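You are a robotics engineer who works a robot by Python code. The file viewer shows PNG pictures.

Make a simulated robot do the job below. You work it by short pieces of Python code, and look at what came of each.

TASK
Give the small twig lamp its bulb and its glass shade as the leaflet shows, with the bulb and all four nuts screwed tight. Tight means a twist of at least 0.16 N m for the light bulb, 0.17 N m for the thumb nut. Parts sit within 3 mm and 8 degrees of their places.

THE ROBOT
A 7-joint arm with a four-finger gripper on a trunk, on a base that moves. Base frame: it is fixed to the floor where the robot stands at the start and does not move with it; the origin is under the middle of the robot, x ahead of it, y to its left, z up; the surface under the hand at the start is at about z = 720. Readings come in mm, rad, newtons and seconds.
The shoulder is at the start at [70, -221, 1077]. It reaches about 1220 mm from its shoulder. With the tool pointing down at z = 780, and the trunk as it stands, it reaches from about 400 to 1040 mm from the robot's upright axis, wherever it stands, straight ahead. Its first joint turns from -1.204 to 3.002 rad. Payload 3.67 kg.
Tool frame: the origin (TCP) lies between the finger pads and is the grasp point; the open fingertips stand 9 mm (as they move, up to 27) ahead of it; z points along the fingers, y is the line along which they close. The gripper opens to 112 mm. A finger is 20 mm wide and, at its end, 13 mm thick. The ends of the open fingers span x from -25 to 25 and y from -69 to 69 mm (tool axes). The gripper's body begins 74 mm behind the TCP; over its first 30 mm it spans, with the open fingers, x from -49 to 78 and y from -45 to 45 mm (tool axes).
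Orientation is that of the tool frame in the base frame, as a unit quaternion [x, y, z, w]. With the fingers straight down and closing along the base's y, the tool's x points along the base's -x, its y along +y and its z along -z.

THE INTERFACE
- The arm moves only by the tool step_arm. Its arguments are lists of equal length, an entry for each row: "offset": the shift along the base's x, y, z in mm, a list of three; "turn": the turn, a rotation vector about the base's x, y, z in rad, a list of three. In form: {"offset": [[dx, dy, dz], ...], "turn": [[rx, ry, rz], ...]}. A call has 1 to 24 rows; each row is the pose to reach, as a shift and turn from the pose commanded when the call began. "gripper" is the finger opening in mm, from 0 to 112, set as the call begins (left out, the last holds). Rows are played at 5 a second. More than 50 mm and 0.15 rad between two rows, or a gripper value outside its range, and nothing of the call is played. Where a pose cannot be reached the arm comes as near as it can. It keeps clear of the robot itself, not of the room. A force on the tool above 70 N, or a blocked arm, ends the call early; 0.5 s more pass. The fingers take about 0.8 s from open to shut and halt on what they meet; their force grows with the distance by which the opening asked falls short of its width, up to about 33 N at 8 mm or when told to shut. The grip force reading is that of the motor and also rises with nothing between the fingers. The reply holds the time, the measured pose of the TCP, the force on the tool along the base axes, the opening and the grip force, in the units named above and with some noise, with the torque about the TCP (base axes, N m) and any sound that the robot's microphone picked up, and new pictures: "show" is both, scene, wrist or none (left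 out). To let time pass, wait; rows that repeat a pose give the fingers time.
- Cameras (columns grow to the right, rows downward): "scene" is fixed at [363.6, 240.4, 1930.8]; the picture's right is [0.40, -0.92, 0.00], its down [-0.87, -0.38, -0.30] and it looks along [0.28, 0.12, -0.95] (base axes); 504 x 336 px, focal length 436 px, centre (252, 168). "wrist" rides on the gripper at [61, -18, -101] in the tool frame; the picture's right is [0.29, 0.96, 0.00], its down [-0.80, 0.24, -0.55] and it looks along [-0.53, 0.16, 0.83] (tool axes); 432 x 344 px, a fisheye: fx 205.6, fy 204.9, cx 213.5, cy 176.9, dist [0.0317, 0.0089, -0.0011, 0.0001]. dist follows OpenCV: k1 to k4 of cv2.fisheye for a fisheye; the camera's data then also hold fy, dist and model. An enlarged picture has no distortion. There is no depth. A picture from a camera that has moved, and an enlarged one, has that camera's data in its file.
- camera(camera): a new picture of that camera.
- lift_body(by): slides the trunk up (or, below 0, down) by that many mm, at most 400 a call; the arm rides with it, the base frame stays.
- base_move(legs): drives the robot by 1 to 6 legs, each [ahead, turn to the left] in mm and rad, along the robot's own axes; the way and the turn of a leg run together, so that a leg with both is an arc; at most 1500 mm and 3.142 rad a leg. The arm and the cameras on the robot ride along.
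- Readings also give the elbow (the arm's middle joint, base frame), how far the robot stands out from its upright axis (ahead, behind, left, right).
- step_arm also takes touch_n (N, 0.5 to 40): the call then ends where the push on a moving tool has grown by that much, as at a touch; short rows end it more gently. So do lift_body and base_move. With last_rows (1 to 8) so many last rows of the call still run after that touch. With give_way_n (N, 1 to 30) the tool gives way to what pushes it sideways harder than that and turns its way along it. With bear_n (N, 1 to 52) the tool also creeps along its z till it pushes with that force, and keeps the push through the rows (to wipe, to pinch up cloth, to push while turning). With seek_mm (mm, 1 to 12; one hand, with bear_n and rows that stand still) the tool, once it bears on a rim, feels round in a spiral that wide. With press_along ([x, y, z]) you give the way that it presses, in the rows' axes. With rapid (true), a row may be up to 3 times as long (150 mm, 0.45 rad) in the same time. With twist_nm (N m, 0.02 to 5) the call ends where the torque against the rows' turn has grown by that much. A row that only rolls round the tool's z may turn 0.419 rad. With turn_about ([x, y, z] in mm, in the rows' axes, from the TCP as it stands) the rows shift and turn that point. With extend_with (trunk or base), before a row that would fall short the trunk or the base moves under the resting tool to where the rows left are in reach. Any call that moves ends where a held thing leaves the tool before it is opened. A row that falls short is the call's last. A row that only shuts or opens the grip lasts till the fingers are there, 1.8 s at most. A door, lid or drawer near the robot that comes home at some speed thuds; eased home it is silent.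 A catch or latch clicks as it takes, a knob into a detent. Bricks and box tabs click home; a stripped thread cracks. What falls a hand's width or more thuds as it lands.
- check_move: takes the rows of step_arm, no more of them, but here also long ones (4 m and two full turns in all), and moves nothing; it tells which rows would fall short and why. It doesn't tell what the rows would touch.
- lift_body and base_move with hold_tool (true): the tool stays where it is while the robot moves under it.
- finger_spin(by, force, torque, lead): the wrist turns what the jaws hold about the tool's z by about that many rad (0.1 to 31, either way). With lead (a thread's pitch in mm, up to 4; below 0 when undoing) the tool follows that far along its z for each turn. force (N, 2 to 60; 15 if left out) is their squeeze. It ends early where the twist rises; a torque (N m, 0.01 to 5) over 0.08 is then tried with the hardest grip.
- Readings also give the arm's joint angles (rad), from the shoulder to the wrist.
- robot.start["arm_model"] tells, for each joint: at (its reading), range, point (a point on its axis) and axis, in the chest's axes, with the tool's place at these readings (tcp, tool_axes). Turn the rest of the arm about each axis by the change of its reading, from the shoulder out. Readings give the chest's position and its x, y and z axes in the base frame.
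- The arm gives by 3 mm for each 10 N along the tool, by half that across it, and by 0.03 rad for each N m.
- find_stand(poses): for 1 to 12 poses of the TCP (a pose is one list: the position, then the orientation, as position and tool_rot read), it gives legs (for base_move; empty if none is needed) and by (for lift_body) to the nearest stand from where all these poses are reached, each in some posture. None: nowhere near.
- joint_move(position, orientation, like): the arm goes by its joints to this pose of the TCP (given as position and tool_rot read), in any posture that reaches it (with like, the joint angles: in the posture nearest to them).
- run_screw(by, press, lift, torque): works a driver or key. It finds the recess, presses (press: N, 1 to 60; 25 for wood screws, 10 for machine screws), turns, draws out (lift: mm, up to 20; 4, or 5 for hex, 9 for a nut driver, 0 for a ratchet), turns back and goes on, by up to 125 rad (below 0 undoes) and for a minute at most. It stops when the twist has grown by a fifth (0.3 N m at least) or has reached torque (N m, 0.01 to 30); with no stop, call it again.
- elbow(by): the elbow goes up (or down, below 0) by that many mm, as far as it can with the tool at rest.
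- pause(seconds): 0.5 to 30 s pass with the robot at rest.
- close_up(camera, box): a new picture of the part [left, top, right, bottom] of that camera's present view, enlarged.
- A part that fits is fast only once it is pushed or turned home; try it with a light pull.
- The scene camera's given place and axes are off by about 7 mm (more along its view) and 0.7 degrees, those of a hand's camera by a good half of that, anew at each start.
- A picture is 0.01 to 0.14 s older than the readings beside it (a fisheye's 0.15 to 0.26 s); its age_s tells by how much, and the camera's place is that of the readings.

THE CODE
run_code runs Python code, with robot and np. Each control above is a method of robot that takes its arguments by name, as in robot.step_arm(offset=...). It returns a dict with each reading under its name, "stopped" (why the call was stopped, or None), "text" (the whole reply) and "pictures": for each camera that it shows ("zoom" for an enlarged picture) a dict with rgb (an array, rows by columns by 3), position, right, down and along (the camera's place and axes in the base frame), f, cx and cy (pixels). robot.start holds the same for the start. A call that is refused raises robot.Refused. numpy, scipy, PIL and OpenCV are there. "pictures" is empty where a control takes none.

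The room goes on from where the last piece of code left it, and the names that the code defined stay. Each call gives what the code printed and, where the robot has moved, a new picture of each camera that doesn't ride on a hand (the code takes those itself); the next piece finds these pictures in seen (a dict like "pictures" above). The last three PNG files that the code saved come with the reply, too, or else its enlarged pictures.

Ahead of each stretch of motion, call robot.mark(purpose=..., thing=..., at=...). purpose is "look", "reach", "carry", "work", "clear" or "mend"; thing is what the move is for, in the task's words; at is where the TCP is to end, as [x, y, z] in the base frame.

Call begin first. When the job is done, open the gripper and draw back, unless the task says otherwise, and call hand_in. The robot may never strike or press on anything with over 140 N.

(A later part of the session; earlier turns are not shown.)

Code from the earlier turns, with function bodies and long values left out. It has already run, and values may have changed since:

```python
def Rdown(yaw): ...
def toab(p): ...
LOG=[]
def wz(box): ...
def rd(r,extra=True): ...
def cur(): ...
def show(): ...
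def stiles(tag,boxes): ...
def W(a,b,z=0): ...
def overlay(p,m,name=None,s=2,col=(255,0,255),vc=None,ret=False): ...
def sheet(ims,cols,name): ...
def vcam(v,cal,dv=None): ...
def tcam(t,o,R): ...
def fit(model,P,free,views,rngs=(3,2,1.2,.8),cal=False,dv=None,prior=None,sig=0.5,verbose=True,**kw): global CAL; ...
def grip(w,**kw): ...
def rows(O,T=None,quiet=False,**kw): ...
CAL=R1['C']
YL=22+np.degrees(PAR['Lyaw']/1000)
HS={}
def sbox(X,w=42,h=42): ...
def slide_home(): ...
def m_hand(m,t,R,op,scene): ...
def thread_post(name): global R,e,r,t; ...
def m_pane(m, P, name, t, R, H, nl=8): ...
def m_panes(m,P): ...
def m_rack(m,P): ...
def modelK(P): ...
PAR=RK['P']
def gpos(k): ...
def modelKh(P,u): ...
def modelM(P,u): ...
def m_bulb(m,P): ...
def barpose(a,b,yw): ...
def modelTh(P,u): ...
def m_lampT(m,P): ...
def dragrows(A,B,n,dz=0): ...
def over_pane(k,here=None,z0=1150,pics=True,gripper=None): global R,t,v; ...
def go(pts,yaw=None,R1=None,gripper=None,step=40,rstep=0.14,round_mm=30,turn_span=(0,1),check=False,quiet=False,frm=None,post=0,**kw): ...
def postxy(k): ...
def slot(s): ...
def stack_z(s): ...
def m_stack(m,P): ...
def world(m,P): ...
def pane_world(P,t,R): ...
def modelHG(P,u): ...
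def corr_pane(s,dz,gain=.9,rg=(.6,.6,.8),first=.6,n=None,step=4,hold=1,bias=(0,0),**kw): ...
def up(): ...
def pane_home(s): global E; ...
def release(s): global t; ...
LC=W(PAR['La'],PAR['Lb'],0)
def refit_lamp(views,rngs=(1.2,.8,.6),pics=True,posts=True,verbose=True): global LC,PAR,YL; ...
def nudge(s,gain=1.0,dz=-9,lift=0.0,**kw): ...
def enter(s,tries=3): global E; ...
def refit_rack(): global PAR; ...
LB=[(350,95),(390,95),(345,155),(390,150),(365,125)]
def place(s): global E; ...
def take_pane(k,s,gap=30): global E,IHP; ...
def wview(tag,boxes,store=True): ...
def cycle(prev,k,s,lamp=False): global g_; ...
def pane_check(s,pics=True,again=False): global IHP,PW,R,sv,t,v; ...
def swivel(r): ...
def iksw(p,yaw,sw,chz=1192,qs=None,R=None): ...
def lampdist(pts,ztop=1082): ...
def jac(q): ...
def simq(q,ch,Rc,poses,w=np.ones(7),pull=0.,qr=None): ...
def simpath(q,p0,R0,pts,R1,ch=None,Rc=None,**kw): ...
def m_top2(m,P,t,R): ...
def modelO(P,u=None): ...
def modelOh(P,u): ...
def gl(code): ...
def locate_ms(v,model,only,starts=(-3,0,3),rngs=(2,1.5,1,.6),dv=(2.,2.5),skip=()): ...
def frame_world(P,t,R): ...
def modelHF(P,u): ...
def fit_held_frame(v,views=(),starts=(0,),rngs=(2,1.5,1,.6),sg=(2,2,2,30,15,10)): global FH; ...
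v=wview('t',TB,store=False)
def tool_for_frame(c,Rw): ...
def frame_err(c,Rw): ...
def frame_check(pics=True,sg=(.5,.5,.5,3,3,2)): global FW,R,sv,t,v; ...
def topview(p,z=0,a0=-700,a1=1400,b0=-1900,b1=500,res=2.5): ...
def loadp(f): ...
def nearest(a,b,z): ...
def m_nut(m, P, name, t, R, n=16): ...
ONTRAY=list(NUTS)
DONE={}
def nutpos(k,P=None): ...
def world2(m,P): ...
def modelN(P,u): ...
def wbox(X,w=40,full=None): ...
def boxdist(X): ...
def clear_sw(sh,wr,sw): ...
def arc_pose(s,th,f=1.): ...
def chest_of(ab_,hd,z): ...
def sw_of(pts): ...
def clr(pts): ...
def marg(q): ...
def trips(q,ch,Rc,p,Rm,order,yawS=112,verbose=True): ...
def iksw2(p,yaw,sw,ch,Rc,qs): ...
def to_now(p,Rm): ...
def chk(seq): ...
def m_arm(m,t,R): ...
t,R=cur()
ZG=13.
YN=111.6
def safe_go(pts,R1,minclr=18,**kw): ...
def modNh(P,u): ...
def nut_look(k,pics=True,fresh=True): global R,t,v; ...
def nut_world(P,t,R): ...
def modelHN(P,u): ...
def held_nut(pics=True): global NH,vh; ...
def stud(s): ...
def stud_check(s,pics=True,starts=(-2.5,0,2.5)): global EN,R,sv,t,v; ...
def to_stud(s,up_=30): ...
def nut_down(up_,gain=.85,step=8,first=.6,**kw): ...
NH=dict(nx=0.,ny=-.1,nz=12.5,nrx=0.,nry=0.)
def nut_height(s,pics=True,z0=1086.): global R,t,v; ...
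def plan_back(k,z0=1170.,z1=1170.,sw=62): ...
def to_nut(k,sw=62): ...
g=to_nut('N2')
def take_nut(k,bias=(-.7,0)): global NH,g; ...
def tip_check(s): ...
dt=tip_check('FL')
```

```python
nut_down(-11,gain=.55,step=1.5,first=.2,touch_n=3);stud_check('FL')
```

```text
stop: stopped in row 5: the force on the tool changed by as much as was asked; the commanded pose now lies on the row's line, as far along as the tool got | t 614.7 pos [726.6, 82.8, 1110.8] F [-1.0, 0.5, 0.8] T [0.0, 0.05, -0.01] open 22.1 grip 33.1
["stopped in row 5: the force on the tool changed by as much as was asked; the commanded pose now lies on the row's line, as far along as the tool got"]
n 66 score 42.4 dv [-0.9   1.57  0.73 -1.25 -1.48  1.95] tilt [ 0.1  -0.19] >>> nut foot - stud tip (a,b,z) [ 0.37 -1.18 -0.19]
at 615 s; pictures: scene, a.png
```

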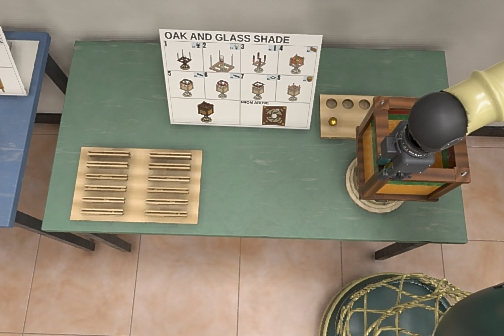

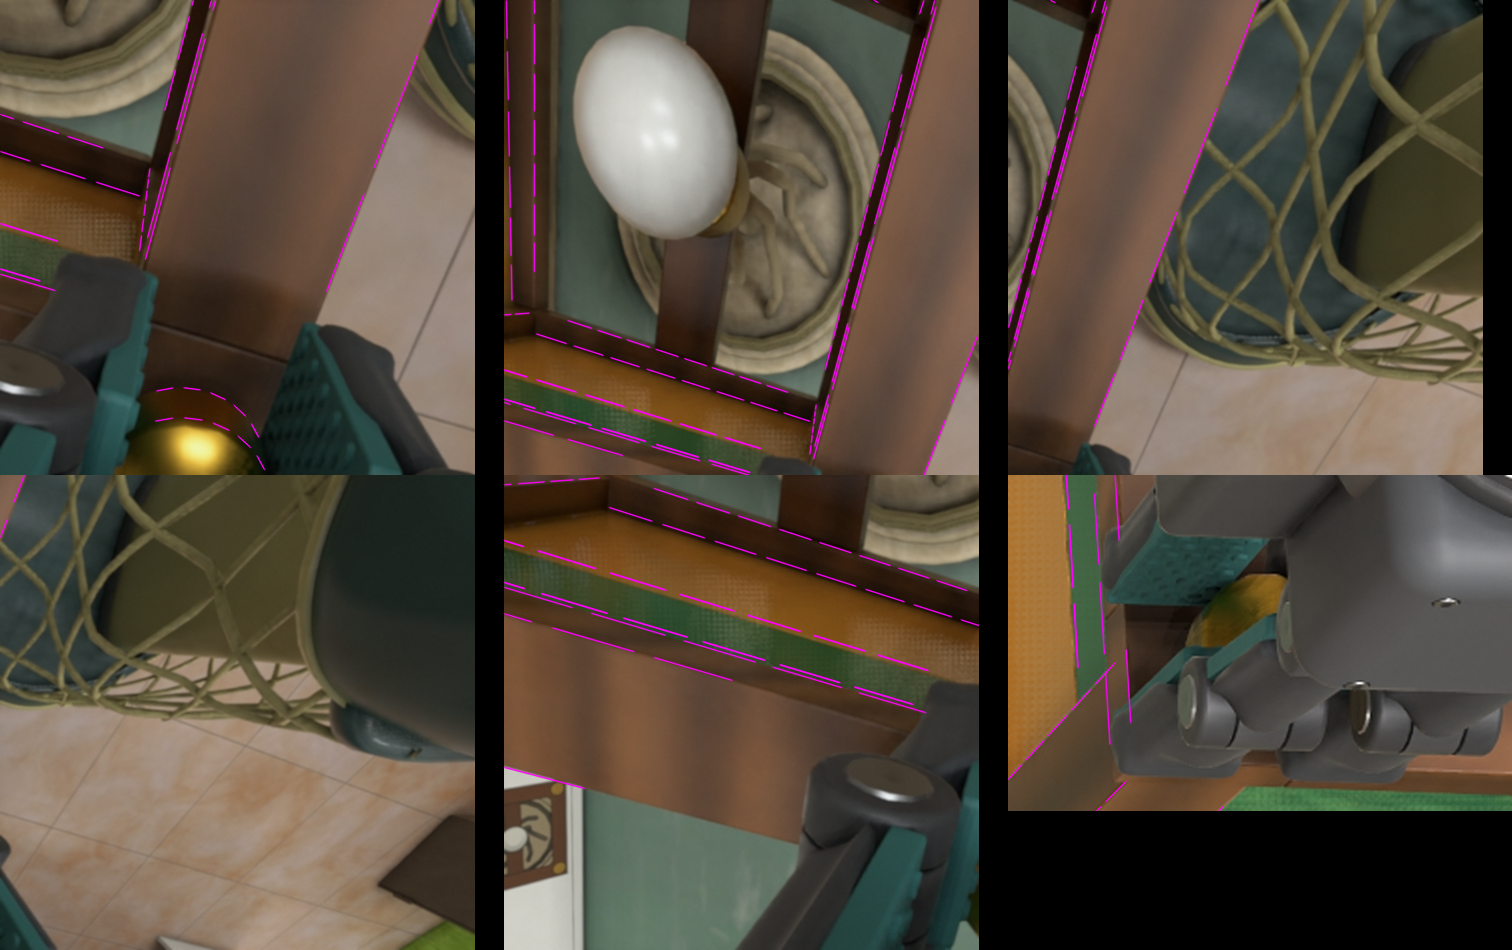

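```python
def nut_nudge(gain=1.0,to=-11):
    d=-EN*[gain,gain,0];dz=to-EN[2];n=int(np.ceil(-dz/1.5))
    return rows([d*.7+[0,0,.3],d+[0,0,.3]]+[d+[0,0,dz*(i+1)/n] for i in range(n)],quiet=True,touch_n=3)
nut_nudge(.9);stud_check('FL')
```

```text
stop: stopped in row 10: the force on the tool changed by as much as was asked; the commanded pose now lies on the row's line, as far along as the tool got | t 617.1 pos [724.6, 83.8, 1101.5] F [-0.8, -0.4, 0.3] T [0.0, 0.0, 0.01] open 22.1 grip 33.2
["stopped in row 10: the force on the tool changed by as much as was asked; the commanded pose now lies on the row's line, as far along as the tool got"]
n 56 score 37.8 dv [-1.95  1.44  0.88 -3.52 -1.37  0.95] tilt [ 0.13 -0.17] >>> nut foot - stud tip (a,b,z) [-0.01  0.1  -7.94]
at 617 s; pictures: scene, a.png
```

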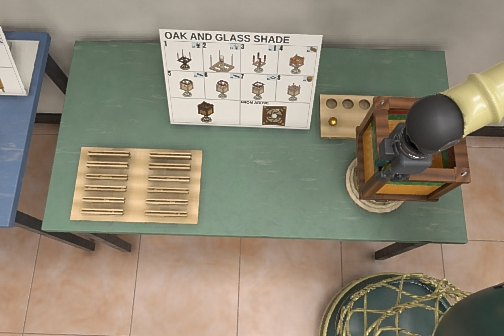

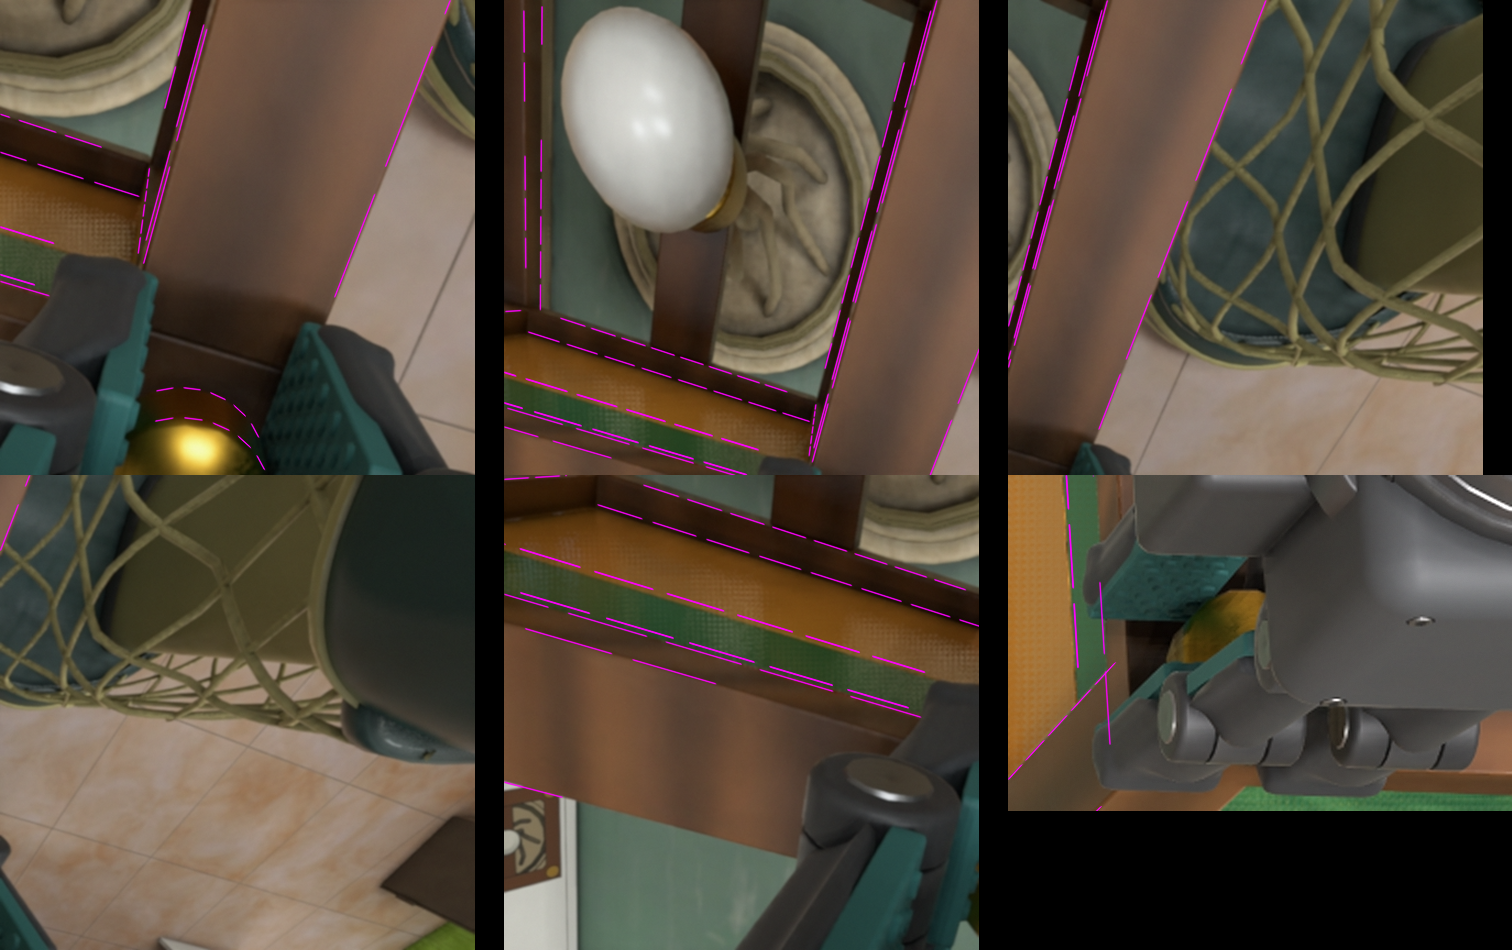

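```python
def spin(s,by=31):
    robot.mark(purpose='work',thing='thumb nut',at=(stud(s)+[0,0,30.5-11.2]).tolist())
    r=robot.finger_spin(by=by,force=15,torque=.24,lead=1.0);rd(r);print(r['text'].split('chest axes')[1].split('\n')[1:],r['joint angles'],r['elbow']);show();nut_height(s);return r
r=spin('FL')
```

```text
stop: None | t 685.7 pos [725.0, 83.5, 1097.3] F [-0.3, 0.0, 0.4] T [0.04, -0.01, 0.01] open 32.4 grip 0.1
['fingers rolled: 18.291', 'strokes: 7'] [2.115, 0.269, 1.346, 2.114, -1.143, -1.262, -0.058] [1051.8, -241.0, 1448.4]
tcp [ 725.12   83.9  1096.74] ab [ 703.75 -193.85 1096.74] yaw 142.91 tilt [0.3  0.04]
loc 56.4 [ 0.96  1.46  0.29 -1.01  1.61 -0.95] tcp - stud [ 0.4  -0.38 18.38] tilt [ 0.21 -0.02]
n [22, 0] med [0.58, None]
cz=1085.21(0.24), ca=0.18(0.08), cb=0.05(0.10)
gap under the nut -0.36
at 686 s; pictures: scene, a.png
```

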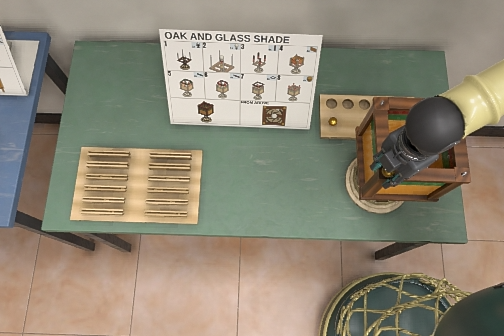

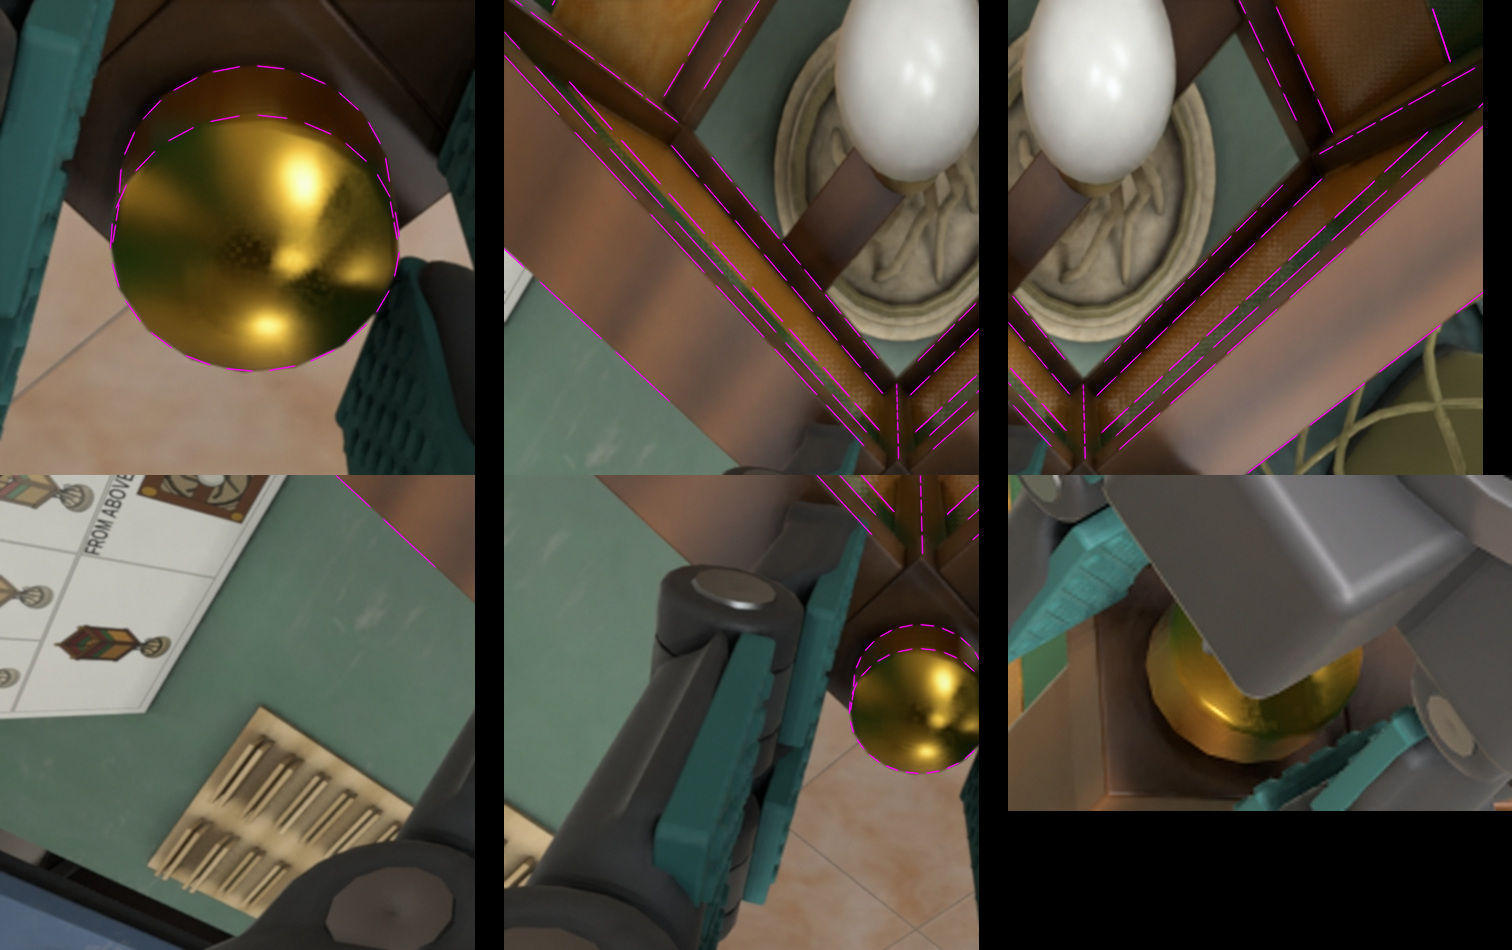

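```python
r=spin('FL',by=6)
```

```text
stop: the twist at the wrist rose to the torque asked for | t 697.5 pos [725.1, 83.1, 1097.2] F [0.5, 0.1, 1.6] T [-0.05, -0.02, -0.02] open 32.4 grip 0.1
['fingers rolled: 0.646', 'strokes: 2', 'stopped: the twist at the wrist rose to the torque asked for'] [2.166, 0.258, 1.299, 2.114, -1.105, -1.21, -0.278] [1040.7, -248.5, 1472.0]
tcp [ 726.22   83.46 1097.56] ab [ 704.61 -194.67 1097.56] yaw 153.89 tilt [-0.12  0.03]
loc 65.5 [ 0.45  1.94 -0.4  -2.48  1.38 -1.93] tcp - stud [ 0.96 -0.64 18.5 ] tilt [-0.2  -0.11]
n [20, 0] med [0.75, None]
cz=1085.54(0.25), ca=0.40(0.10), cb=0.03(0.09)
gap under the nut -0.02
at 698 s; pictures: scene, a.png
```

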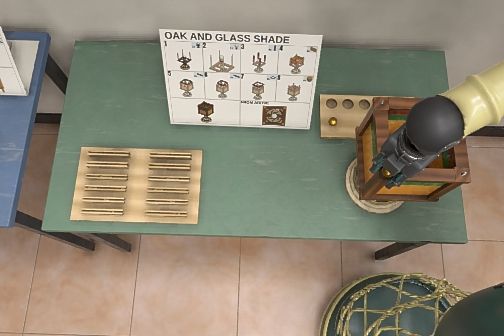

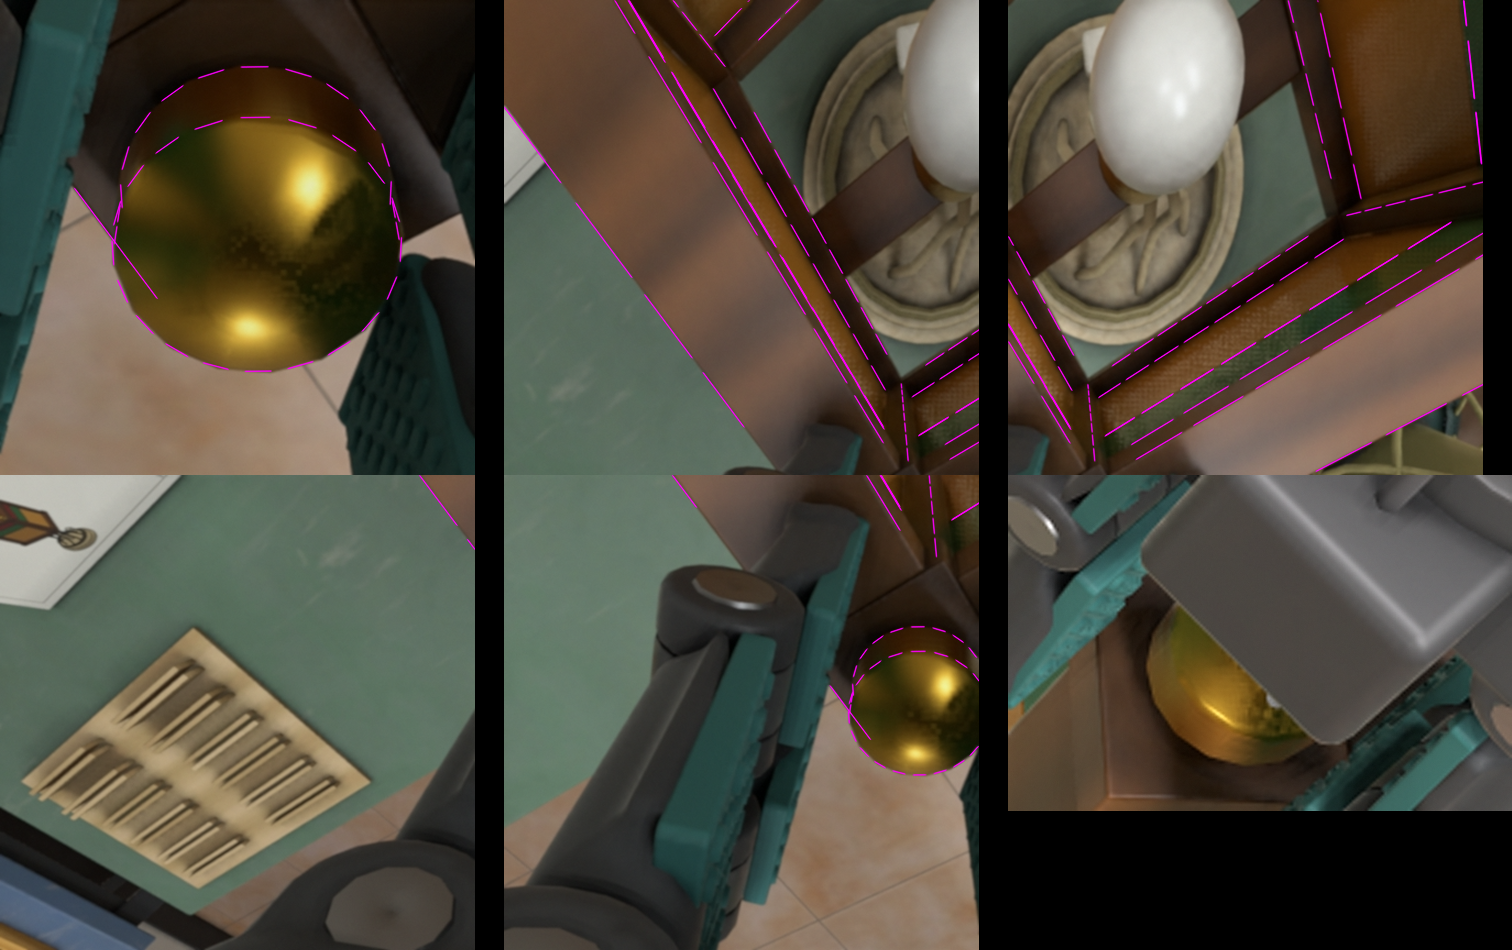

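```python
DONE['FL']=1085.6
def to_nut2(k):
    t_,R_=cur();h=toab(t_);G=toab(nutpos(k));print('swivel',round(swivel(LOG[-1][0])[0]))
    if not 45<swivel(LOG[-1][0])[0]<90: return to_nut(k)
    pts=[W(h[0],h[1],1160),W(G[0]+13,G[1],1155),W(G[0]+9,G[1],900),W(G[0]+2,G[1]+1,G[2]+ZG+27)]
    L=np.r_[0,np.cumsum(np.linalg.norm(np.diff([t_]+pts,axis=0),axis=1))]
    robot.mark(purpose='reach',thing='thumb nut',at=(nutpos(k)+[0,0,ZG]).tolist())
    safe_go(pts,Rdown(np.radians(YN)).as_matrix(),step=46,round_mm=36,post=1,gripper=40,turn_span=(35/L[-1],(L[2]+60)/L[-1]))
    return nut_look(k)
g=to_nut2('N3')
```

```text
swivel 59
rows 16 forearm clearance 27 q end [ 1.82  0.35  0.88  1.78 -1.44 -0.94  0.07] marg 0.42
stop: None | t 701.3 pos [982.2, 121.2, 792.5] F [-0.2, 0.2, -0.4] T [-0.02, -0.03, 0.02] open 40.6 grip 0.1
tcp [983.4  120.44 792.46] ab [ 956.91 -256.72  792.46] yaw 111.46 tilt [-0.13 -0.07]
q [1.808, 0.353, 0.888, 1.777, -1.44, -0.949, 0.079] elbow [1120.5, -249.6, 1289.1]
clearance now 26
n 49 med 0.42 dv [-0.61  1.03  0.04 -1.63 -0.91 -0.37] tilt [-0.08 -0.17] nut shift [ 0.21 -0.11  0.  ] grasp - tcp [ -2.1   -2.78 -25.59]
at 701 s; pictures: scene, a.png
```

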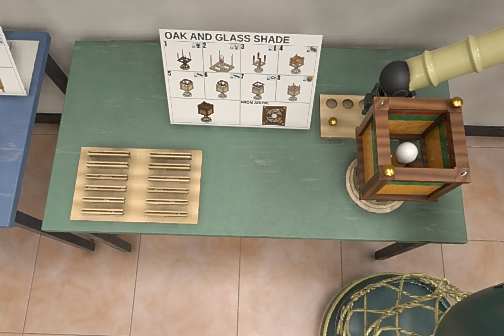

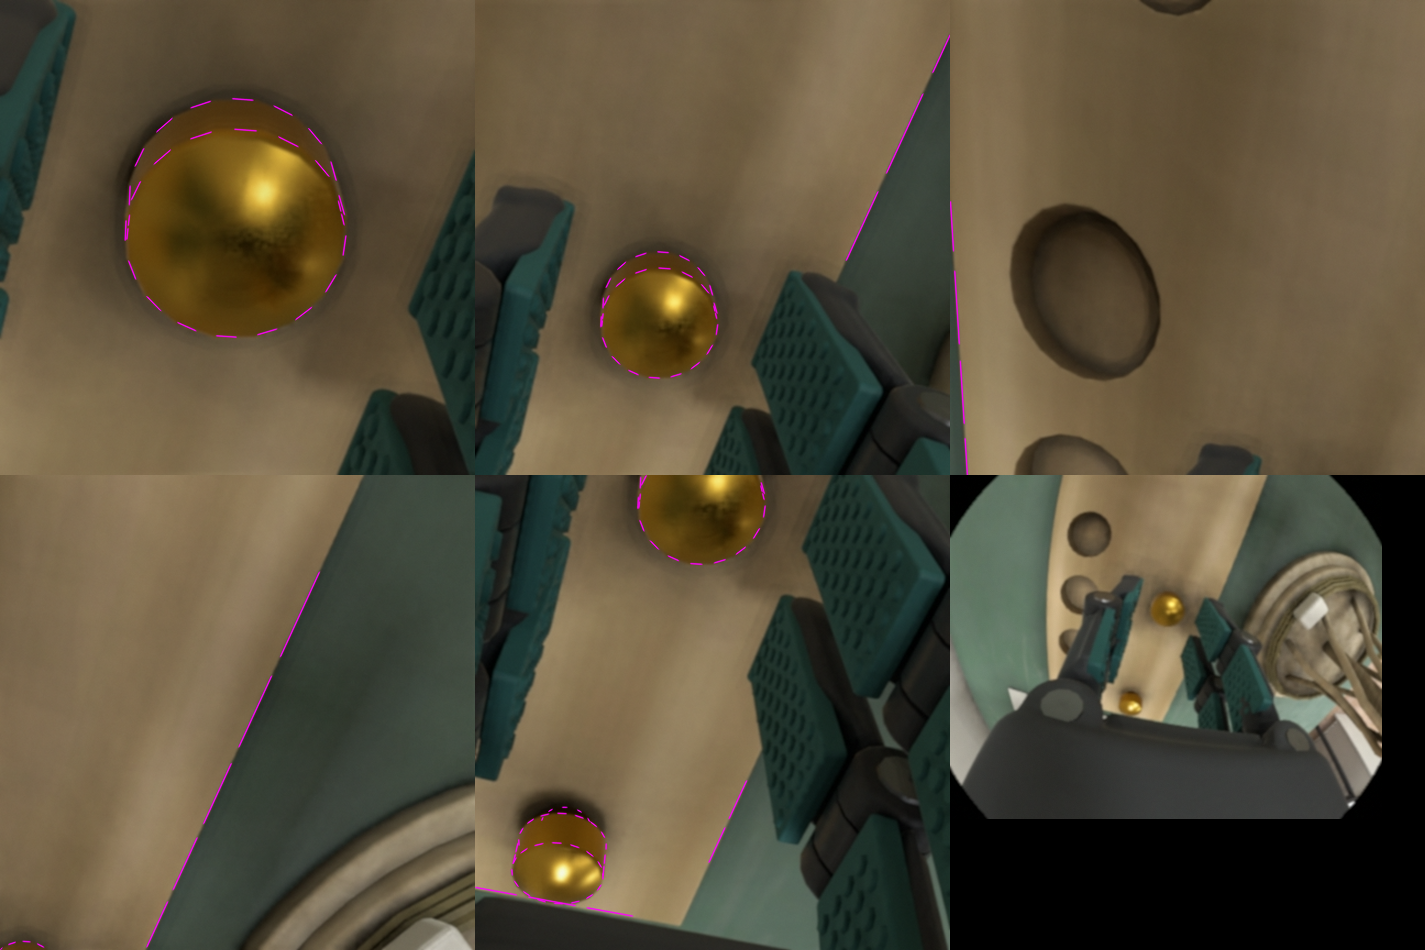

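```python
take_nut('N3',bias=(-.3,.2))
```

```text
stop: None | t 702.9 pos [981.3, 117.5, 765.2] F [0.6, -0.6, -0.2] T [-0.01, 0.0, 0.0] open 34.4 grip 0.0
n 26 med 0.25 dv [-1.19 -0.31  0.75 -0.16  0.51 -0.36] tilt [-0.22 -0.07] nut shift [-0.08  0.16  0.  ] grasp - tcp [ 1.23 -0.66  0.12]
stop: None | t 703.4 pos [982.2, 117.7, 766.0] F [-0.6, 0.5, 0.4] T [-0.01, -0.01, 0.0] open 30.5 grip 0.1
n 17 med 0.32 dv [-1.27 -0.5  -0.57 -0.61  0.12 -0.2 ] tilt [-0.16 -0.12] nut shift [-0.06 -0.13  0.  ] grasp - tcp [ 0.76 -0.58  0.23]
stop: None | t 704.0 pos [982.7, 117.7, 766.0] F [0.9, -1.2, -0.5] T [0.03, 0.04, 0.01] open 21.5 grip 33.0
['mean force: [0.08, -0.64, 0.71]']
n [21] med [0.31]
nx=-0.04(0.12), ny=-0.16(0.08), nz=12.36(0.26), nrx=-0.91(11.50), nry=-22.23(6.93)
expected nz 12.770291087035616
at 704 s; pictures: scene, b.png
```

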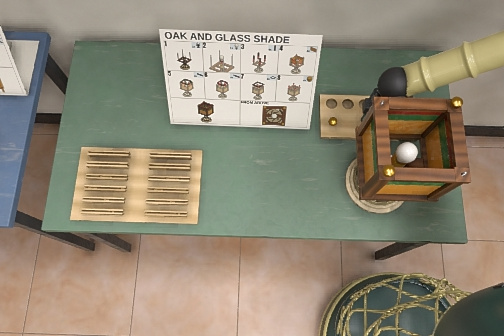

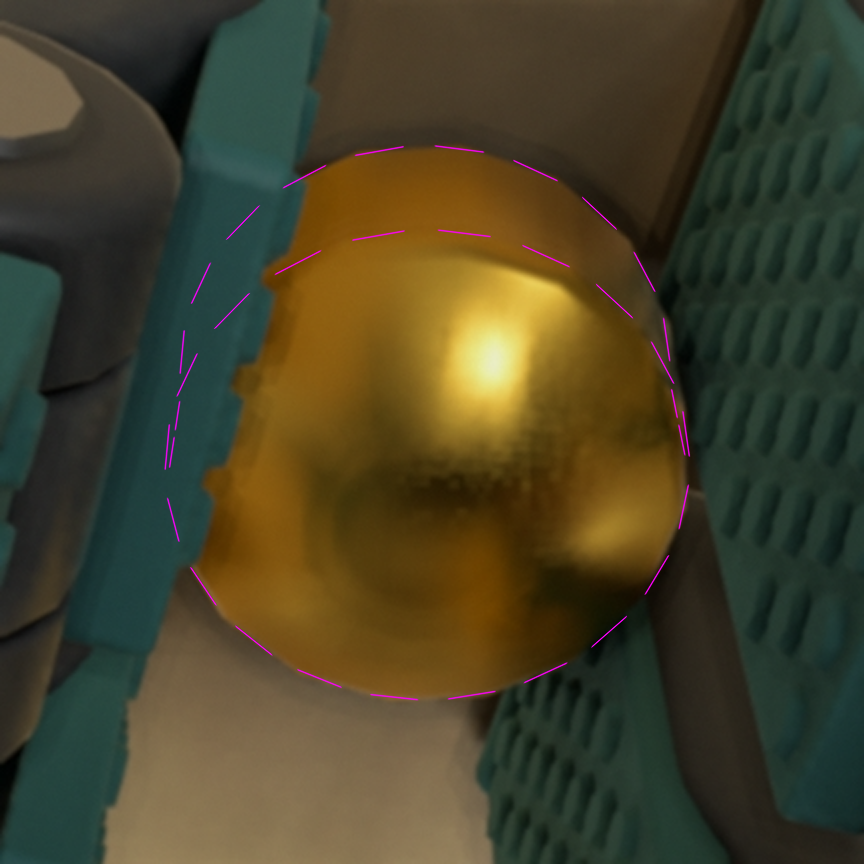

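```python
to_stud('FR');dt=tip_check('FR');print(toab(dt))
```

```text
rows 16 forearm clearance 27 q end [ 2.39  0.56  1.2   2.37 -0.99 -1.2   0.33] marg 0.15
stop: None | t 707.8 pos [781.5, -64.8, 1142.2] F [0.6, 0.0, -0.3] T [0.01, 0.0, -0.02] open 21.5 grip 32.8
tcp [ 781.77  -64.62 1141.85] ab [ 700.64 -352.77 1141.85] yaw 111.89 tilt [0.12 0.11]
q [2.389, 0.555, 1.201, 2.375, -0.99, -1.194, 0.34] elbow [1058.7, -424.2, 1518.9]
clearance now 231
n 79 score 50.7 dv [ 1.22  0.1  -0.37  6.58  5.7  -3.01] tilt [-0.21  0.49] >>> nut foot - stud tip (a,b,z) [-1.84  0.46 32.69]
n [14] med [0.06]
x=0.00(0.04), y=-0.00(0.04), r=1.99(0.03)
[ 0. -0.  0.]
at 708 s; pictures: scene, a.png, b.png
```

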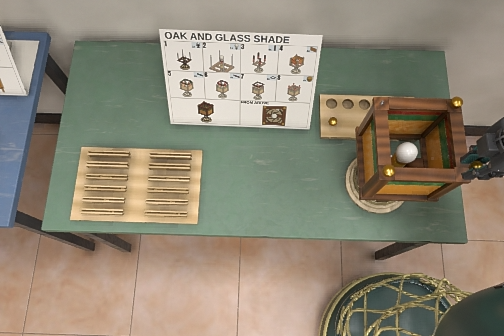

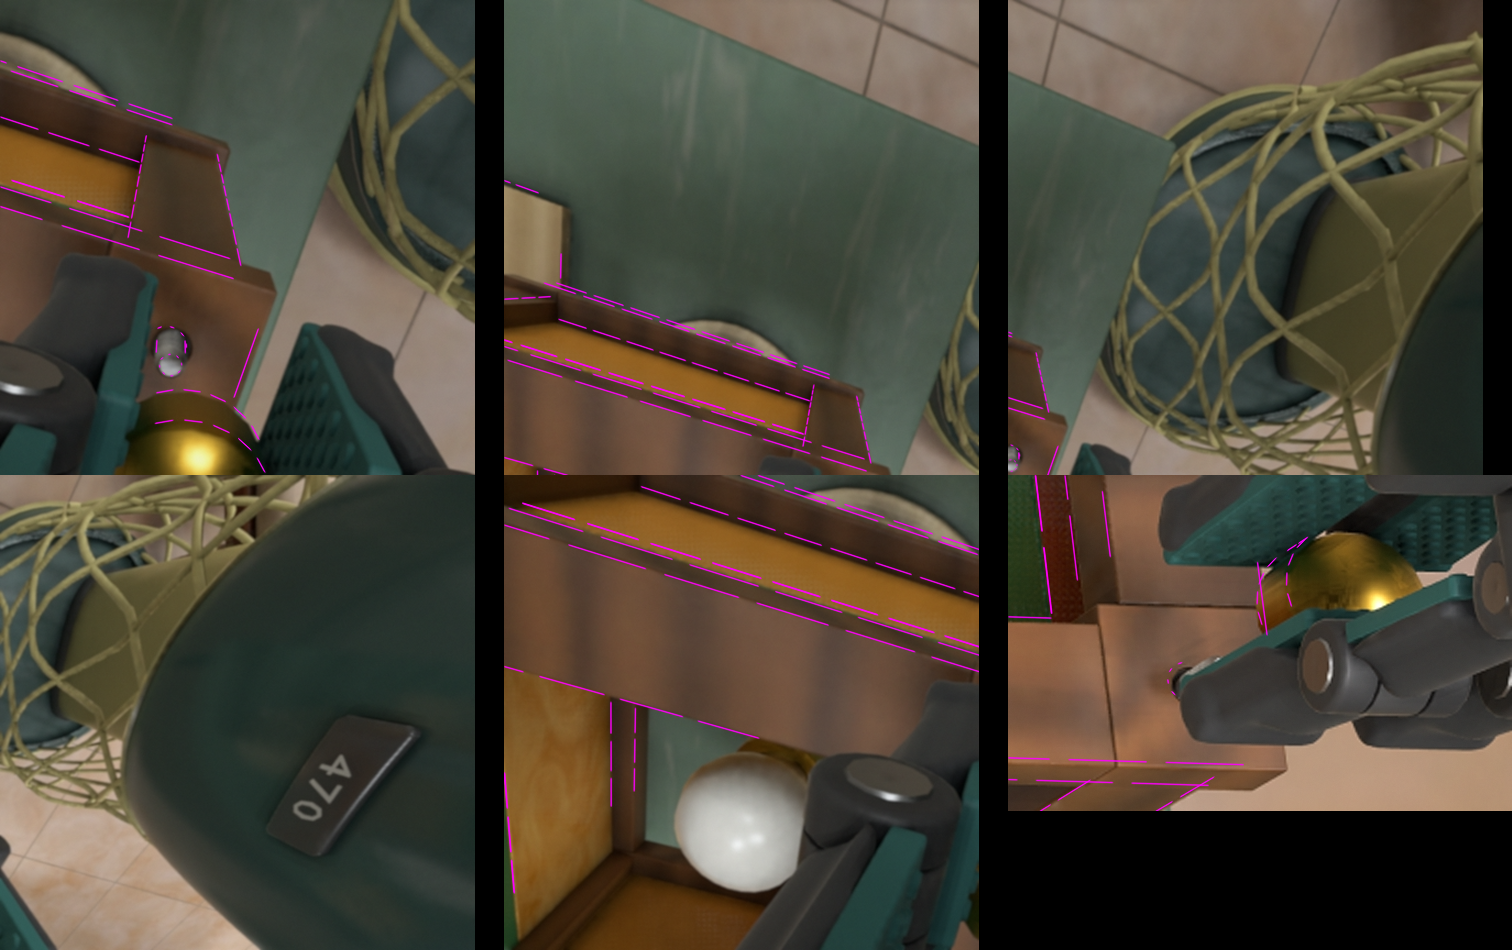

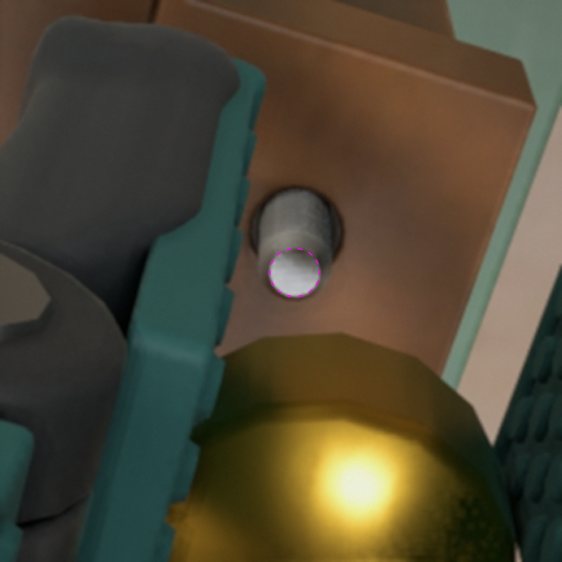

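```python
def refit_all(pics=True,posts=False):
    global LC,YL
    sv4=stiles('lamp4',LB);t_,R_=cur();HS.update(t=t_,R=R_)
    fr=['Fa','Fb','Fy','La','Lb','Lyaw']
    F_=fit(modelN,PAR,fr,[sv4],rngs=(2,1.2,.8,.6),only=['top','hole','tip','lamp','stud','sock','DBRT','DFLT','DFRT','DBLT'])
    for k in fr: PAR[k]=F_['P'][k]
    LC=W(PAR['La'],PAR['Lb'],0);YL=22+np.degrees(PAR['Lyaw']/1000)
    if pics: sheet([overlay(x,F_['m'][0],s=1.3,ret=True) for x in sv4['tiles'][:4]],2,'c.png')
refit_all();stud_check('FR');dt=tip_check('FR');print(toab(dt))
```

```text
n [176] med [0.23]
Fa=0.13(0.09), Fb=-0.18(0.10), Fy=-4.51(1.26), La=783.62(0.07), Lb=-272.66(0.08), Lyaw=0.38(0.87)
n 87 score 56.2 dv [ 0.86  1.09 -0.42 -0.88  1.87 -0.08] tilt [0.01 0.06] >>> nut foot - stud tip (a,b,z) [-1.9   0.61 32.11]
n [14] med [0.11]
x=0.03(0.04), y=-0.31(0.04), r=1.99(0.03)
[ 0.03 -0.31  0.  ]
at 708 s; pictures: c.png, a.png, b.png
```

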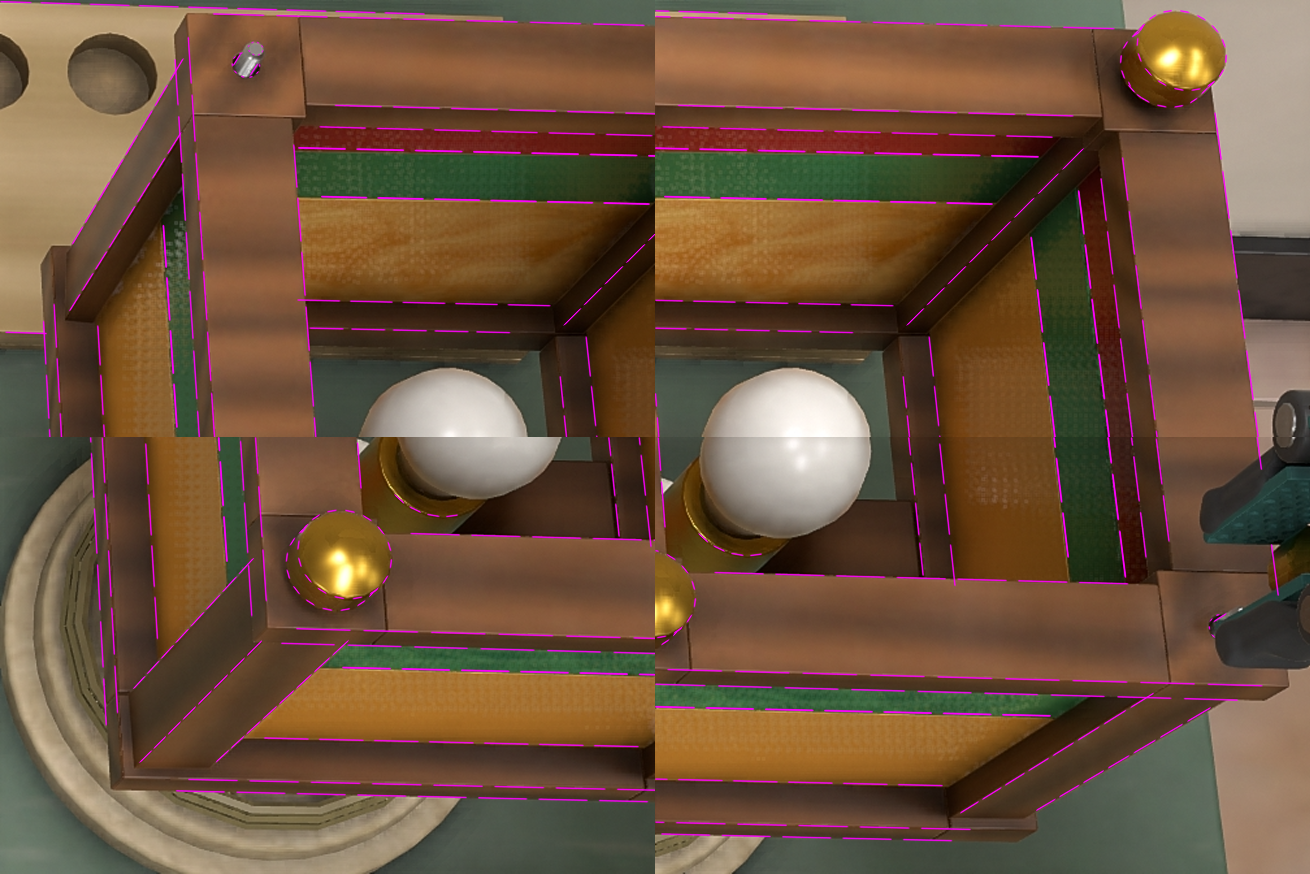

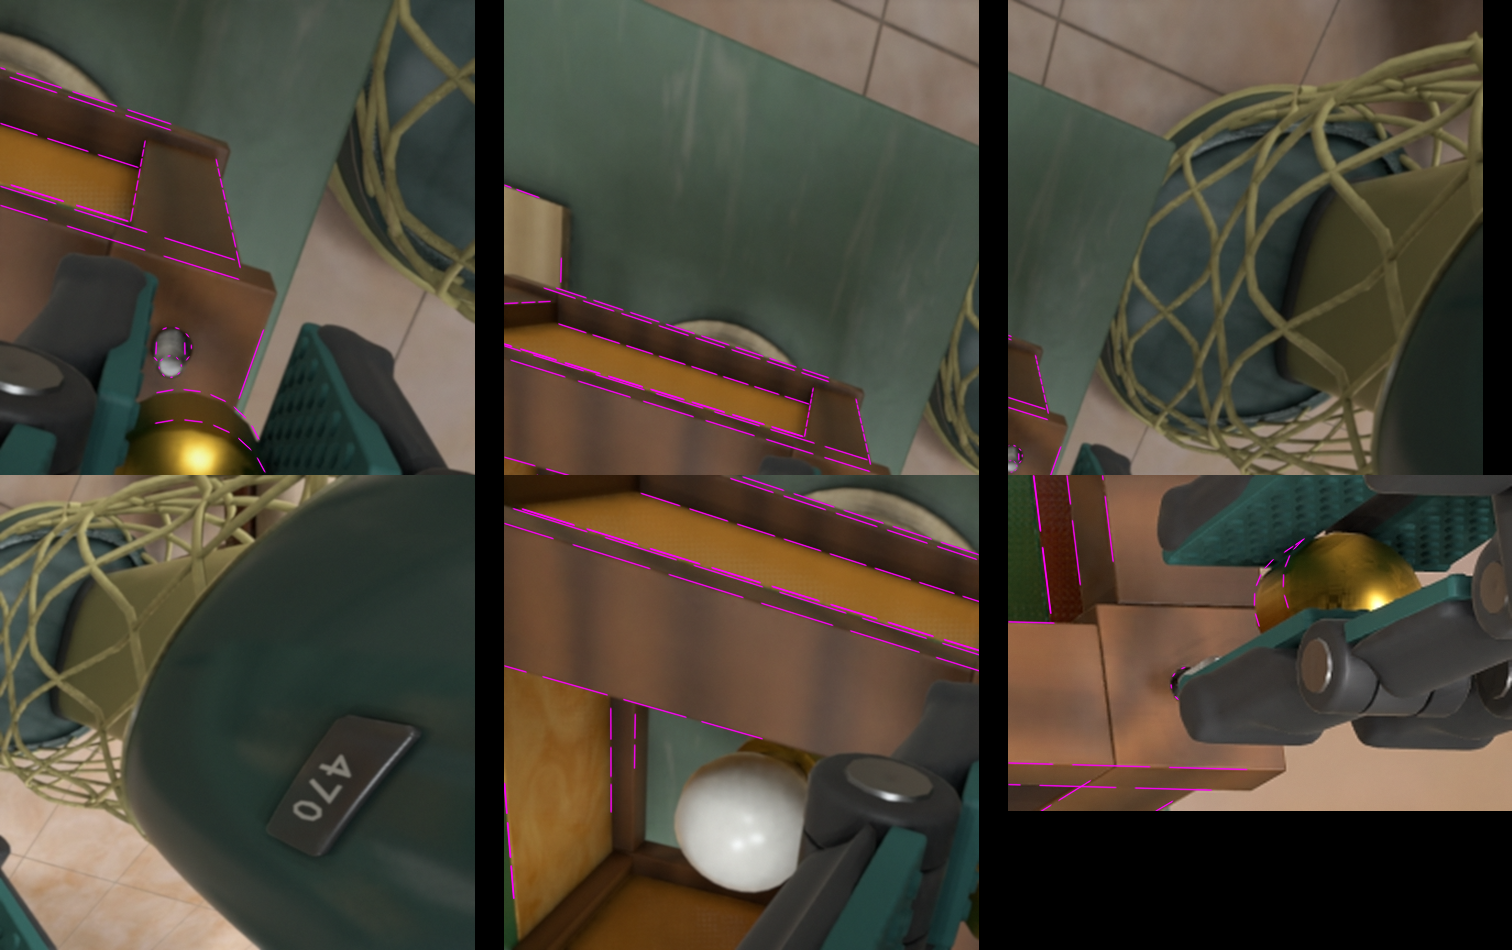

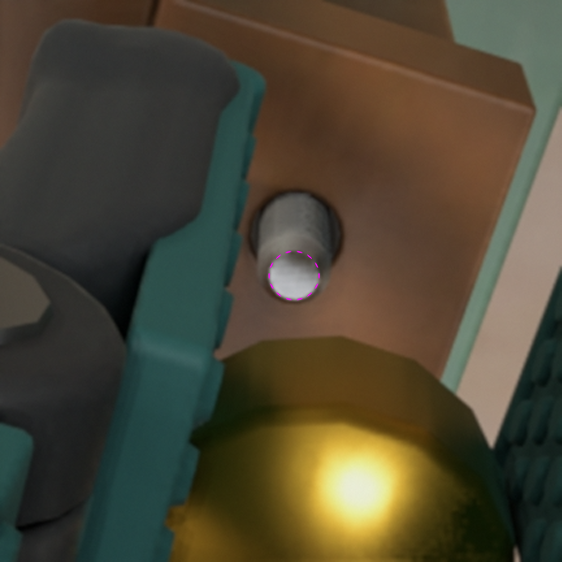

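```python
nut_down(4.5,gain=.6);stud_check('FR')
```

```text
stop: None | t 709.1 pos [785.8, -64.3, 1112.7] F [-0.3, -0.5, -0.5] T [0.01, 0.01, 0.01] open 21.5 grip 32.5
n 58 score 41.8 dv [-0.77  0.01 -0.08  1.18  0.93  0.43] tilt [-0.01  0.16] >>> nut foot - stud tip (a,b,z) [ 1.23 -0.28  3.84]
at 709 s; pictures: scene, a.png
```

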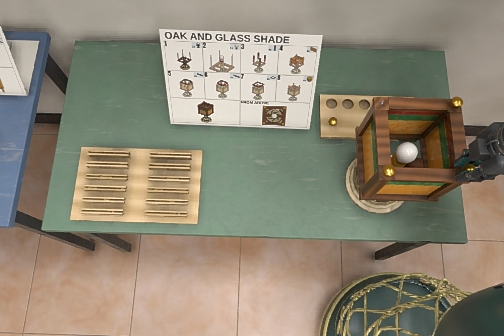

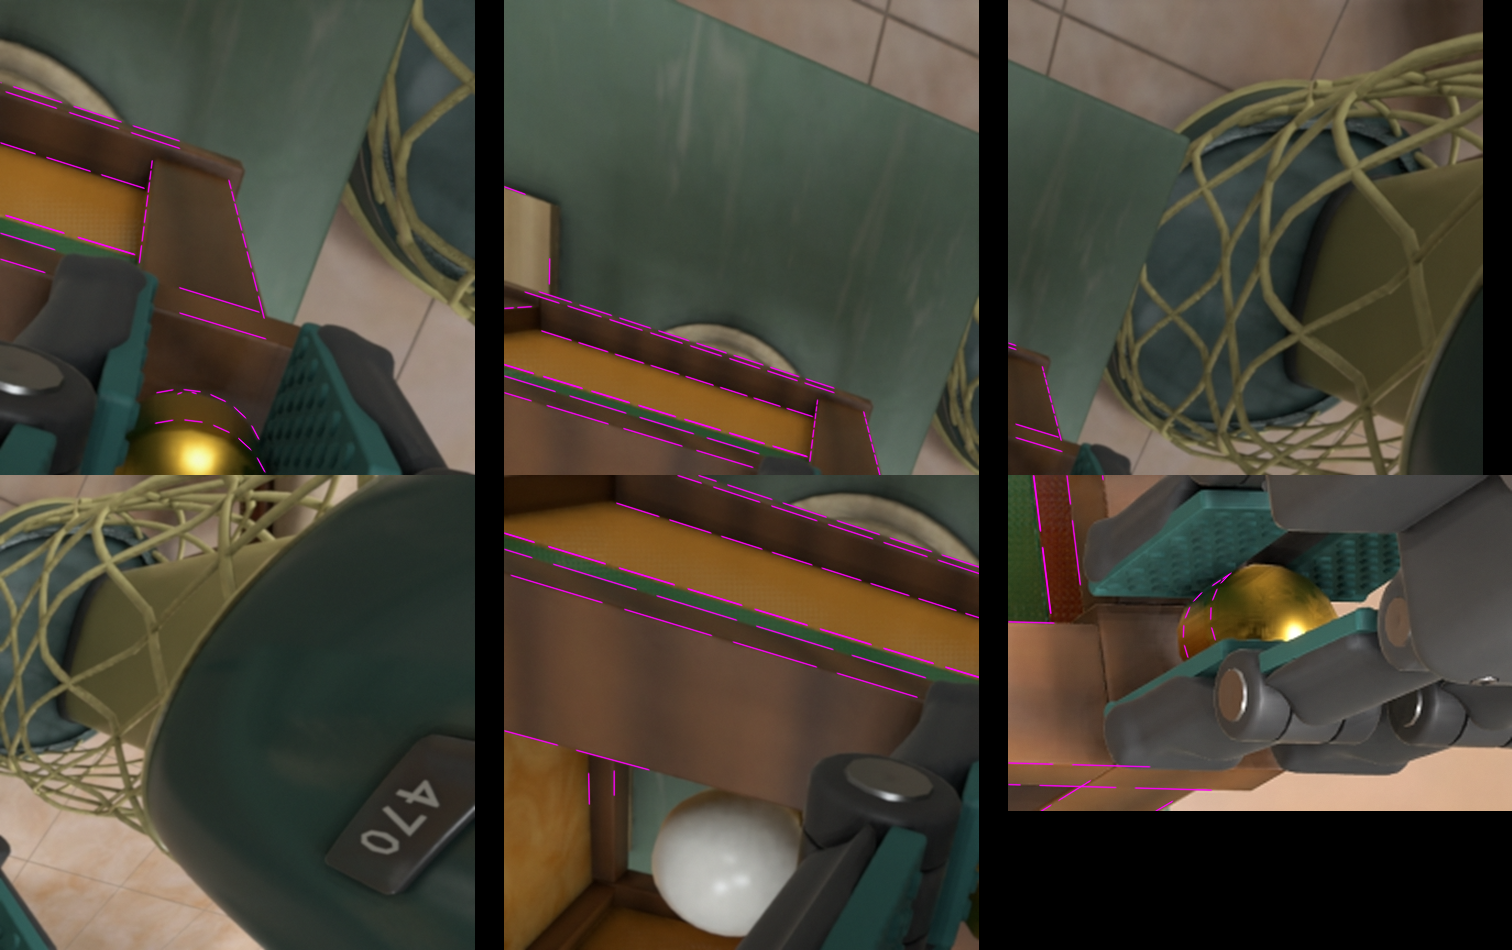

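```python
nut_down(-11,gain=.85,step=1.4,first=.1,touch_n=3);stud_check('FR')
```

```text
stop: stopped in row 6: the force on the tool changed by as much as was asked; the commanded pose now lies on the row's line, as far along as the tool got | t 710.8 pos [783.7, -64.4, 1109.6] F [-0.7, -0.2, -0.9] T [0.02, -0.01, 0.01] open 21.5 grip 32.5
["stopped in row 6: the force on the tool changed by as much as was asked; the commanded pose now lies on the row's line, as far along as the tool got"]
n 48 score 36.3 dv [ 0.03  0.76  0.66  0.89 -1.05 -0.31] tilt [0.02 0.17] >>> nut foot - stud tip (a,b,z) [-0.61 -0.34  0.08]
at 711 s; pictures: scene, a.png
```

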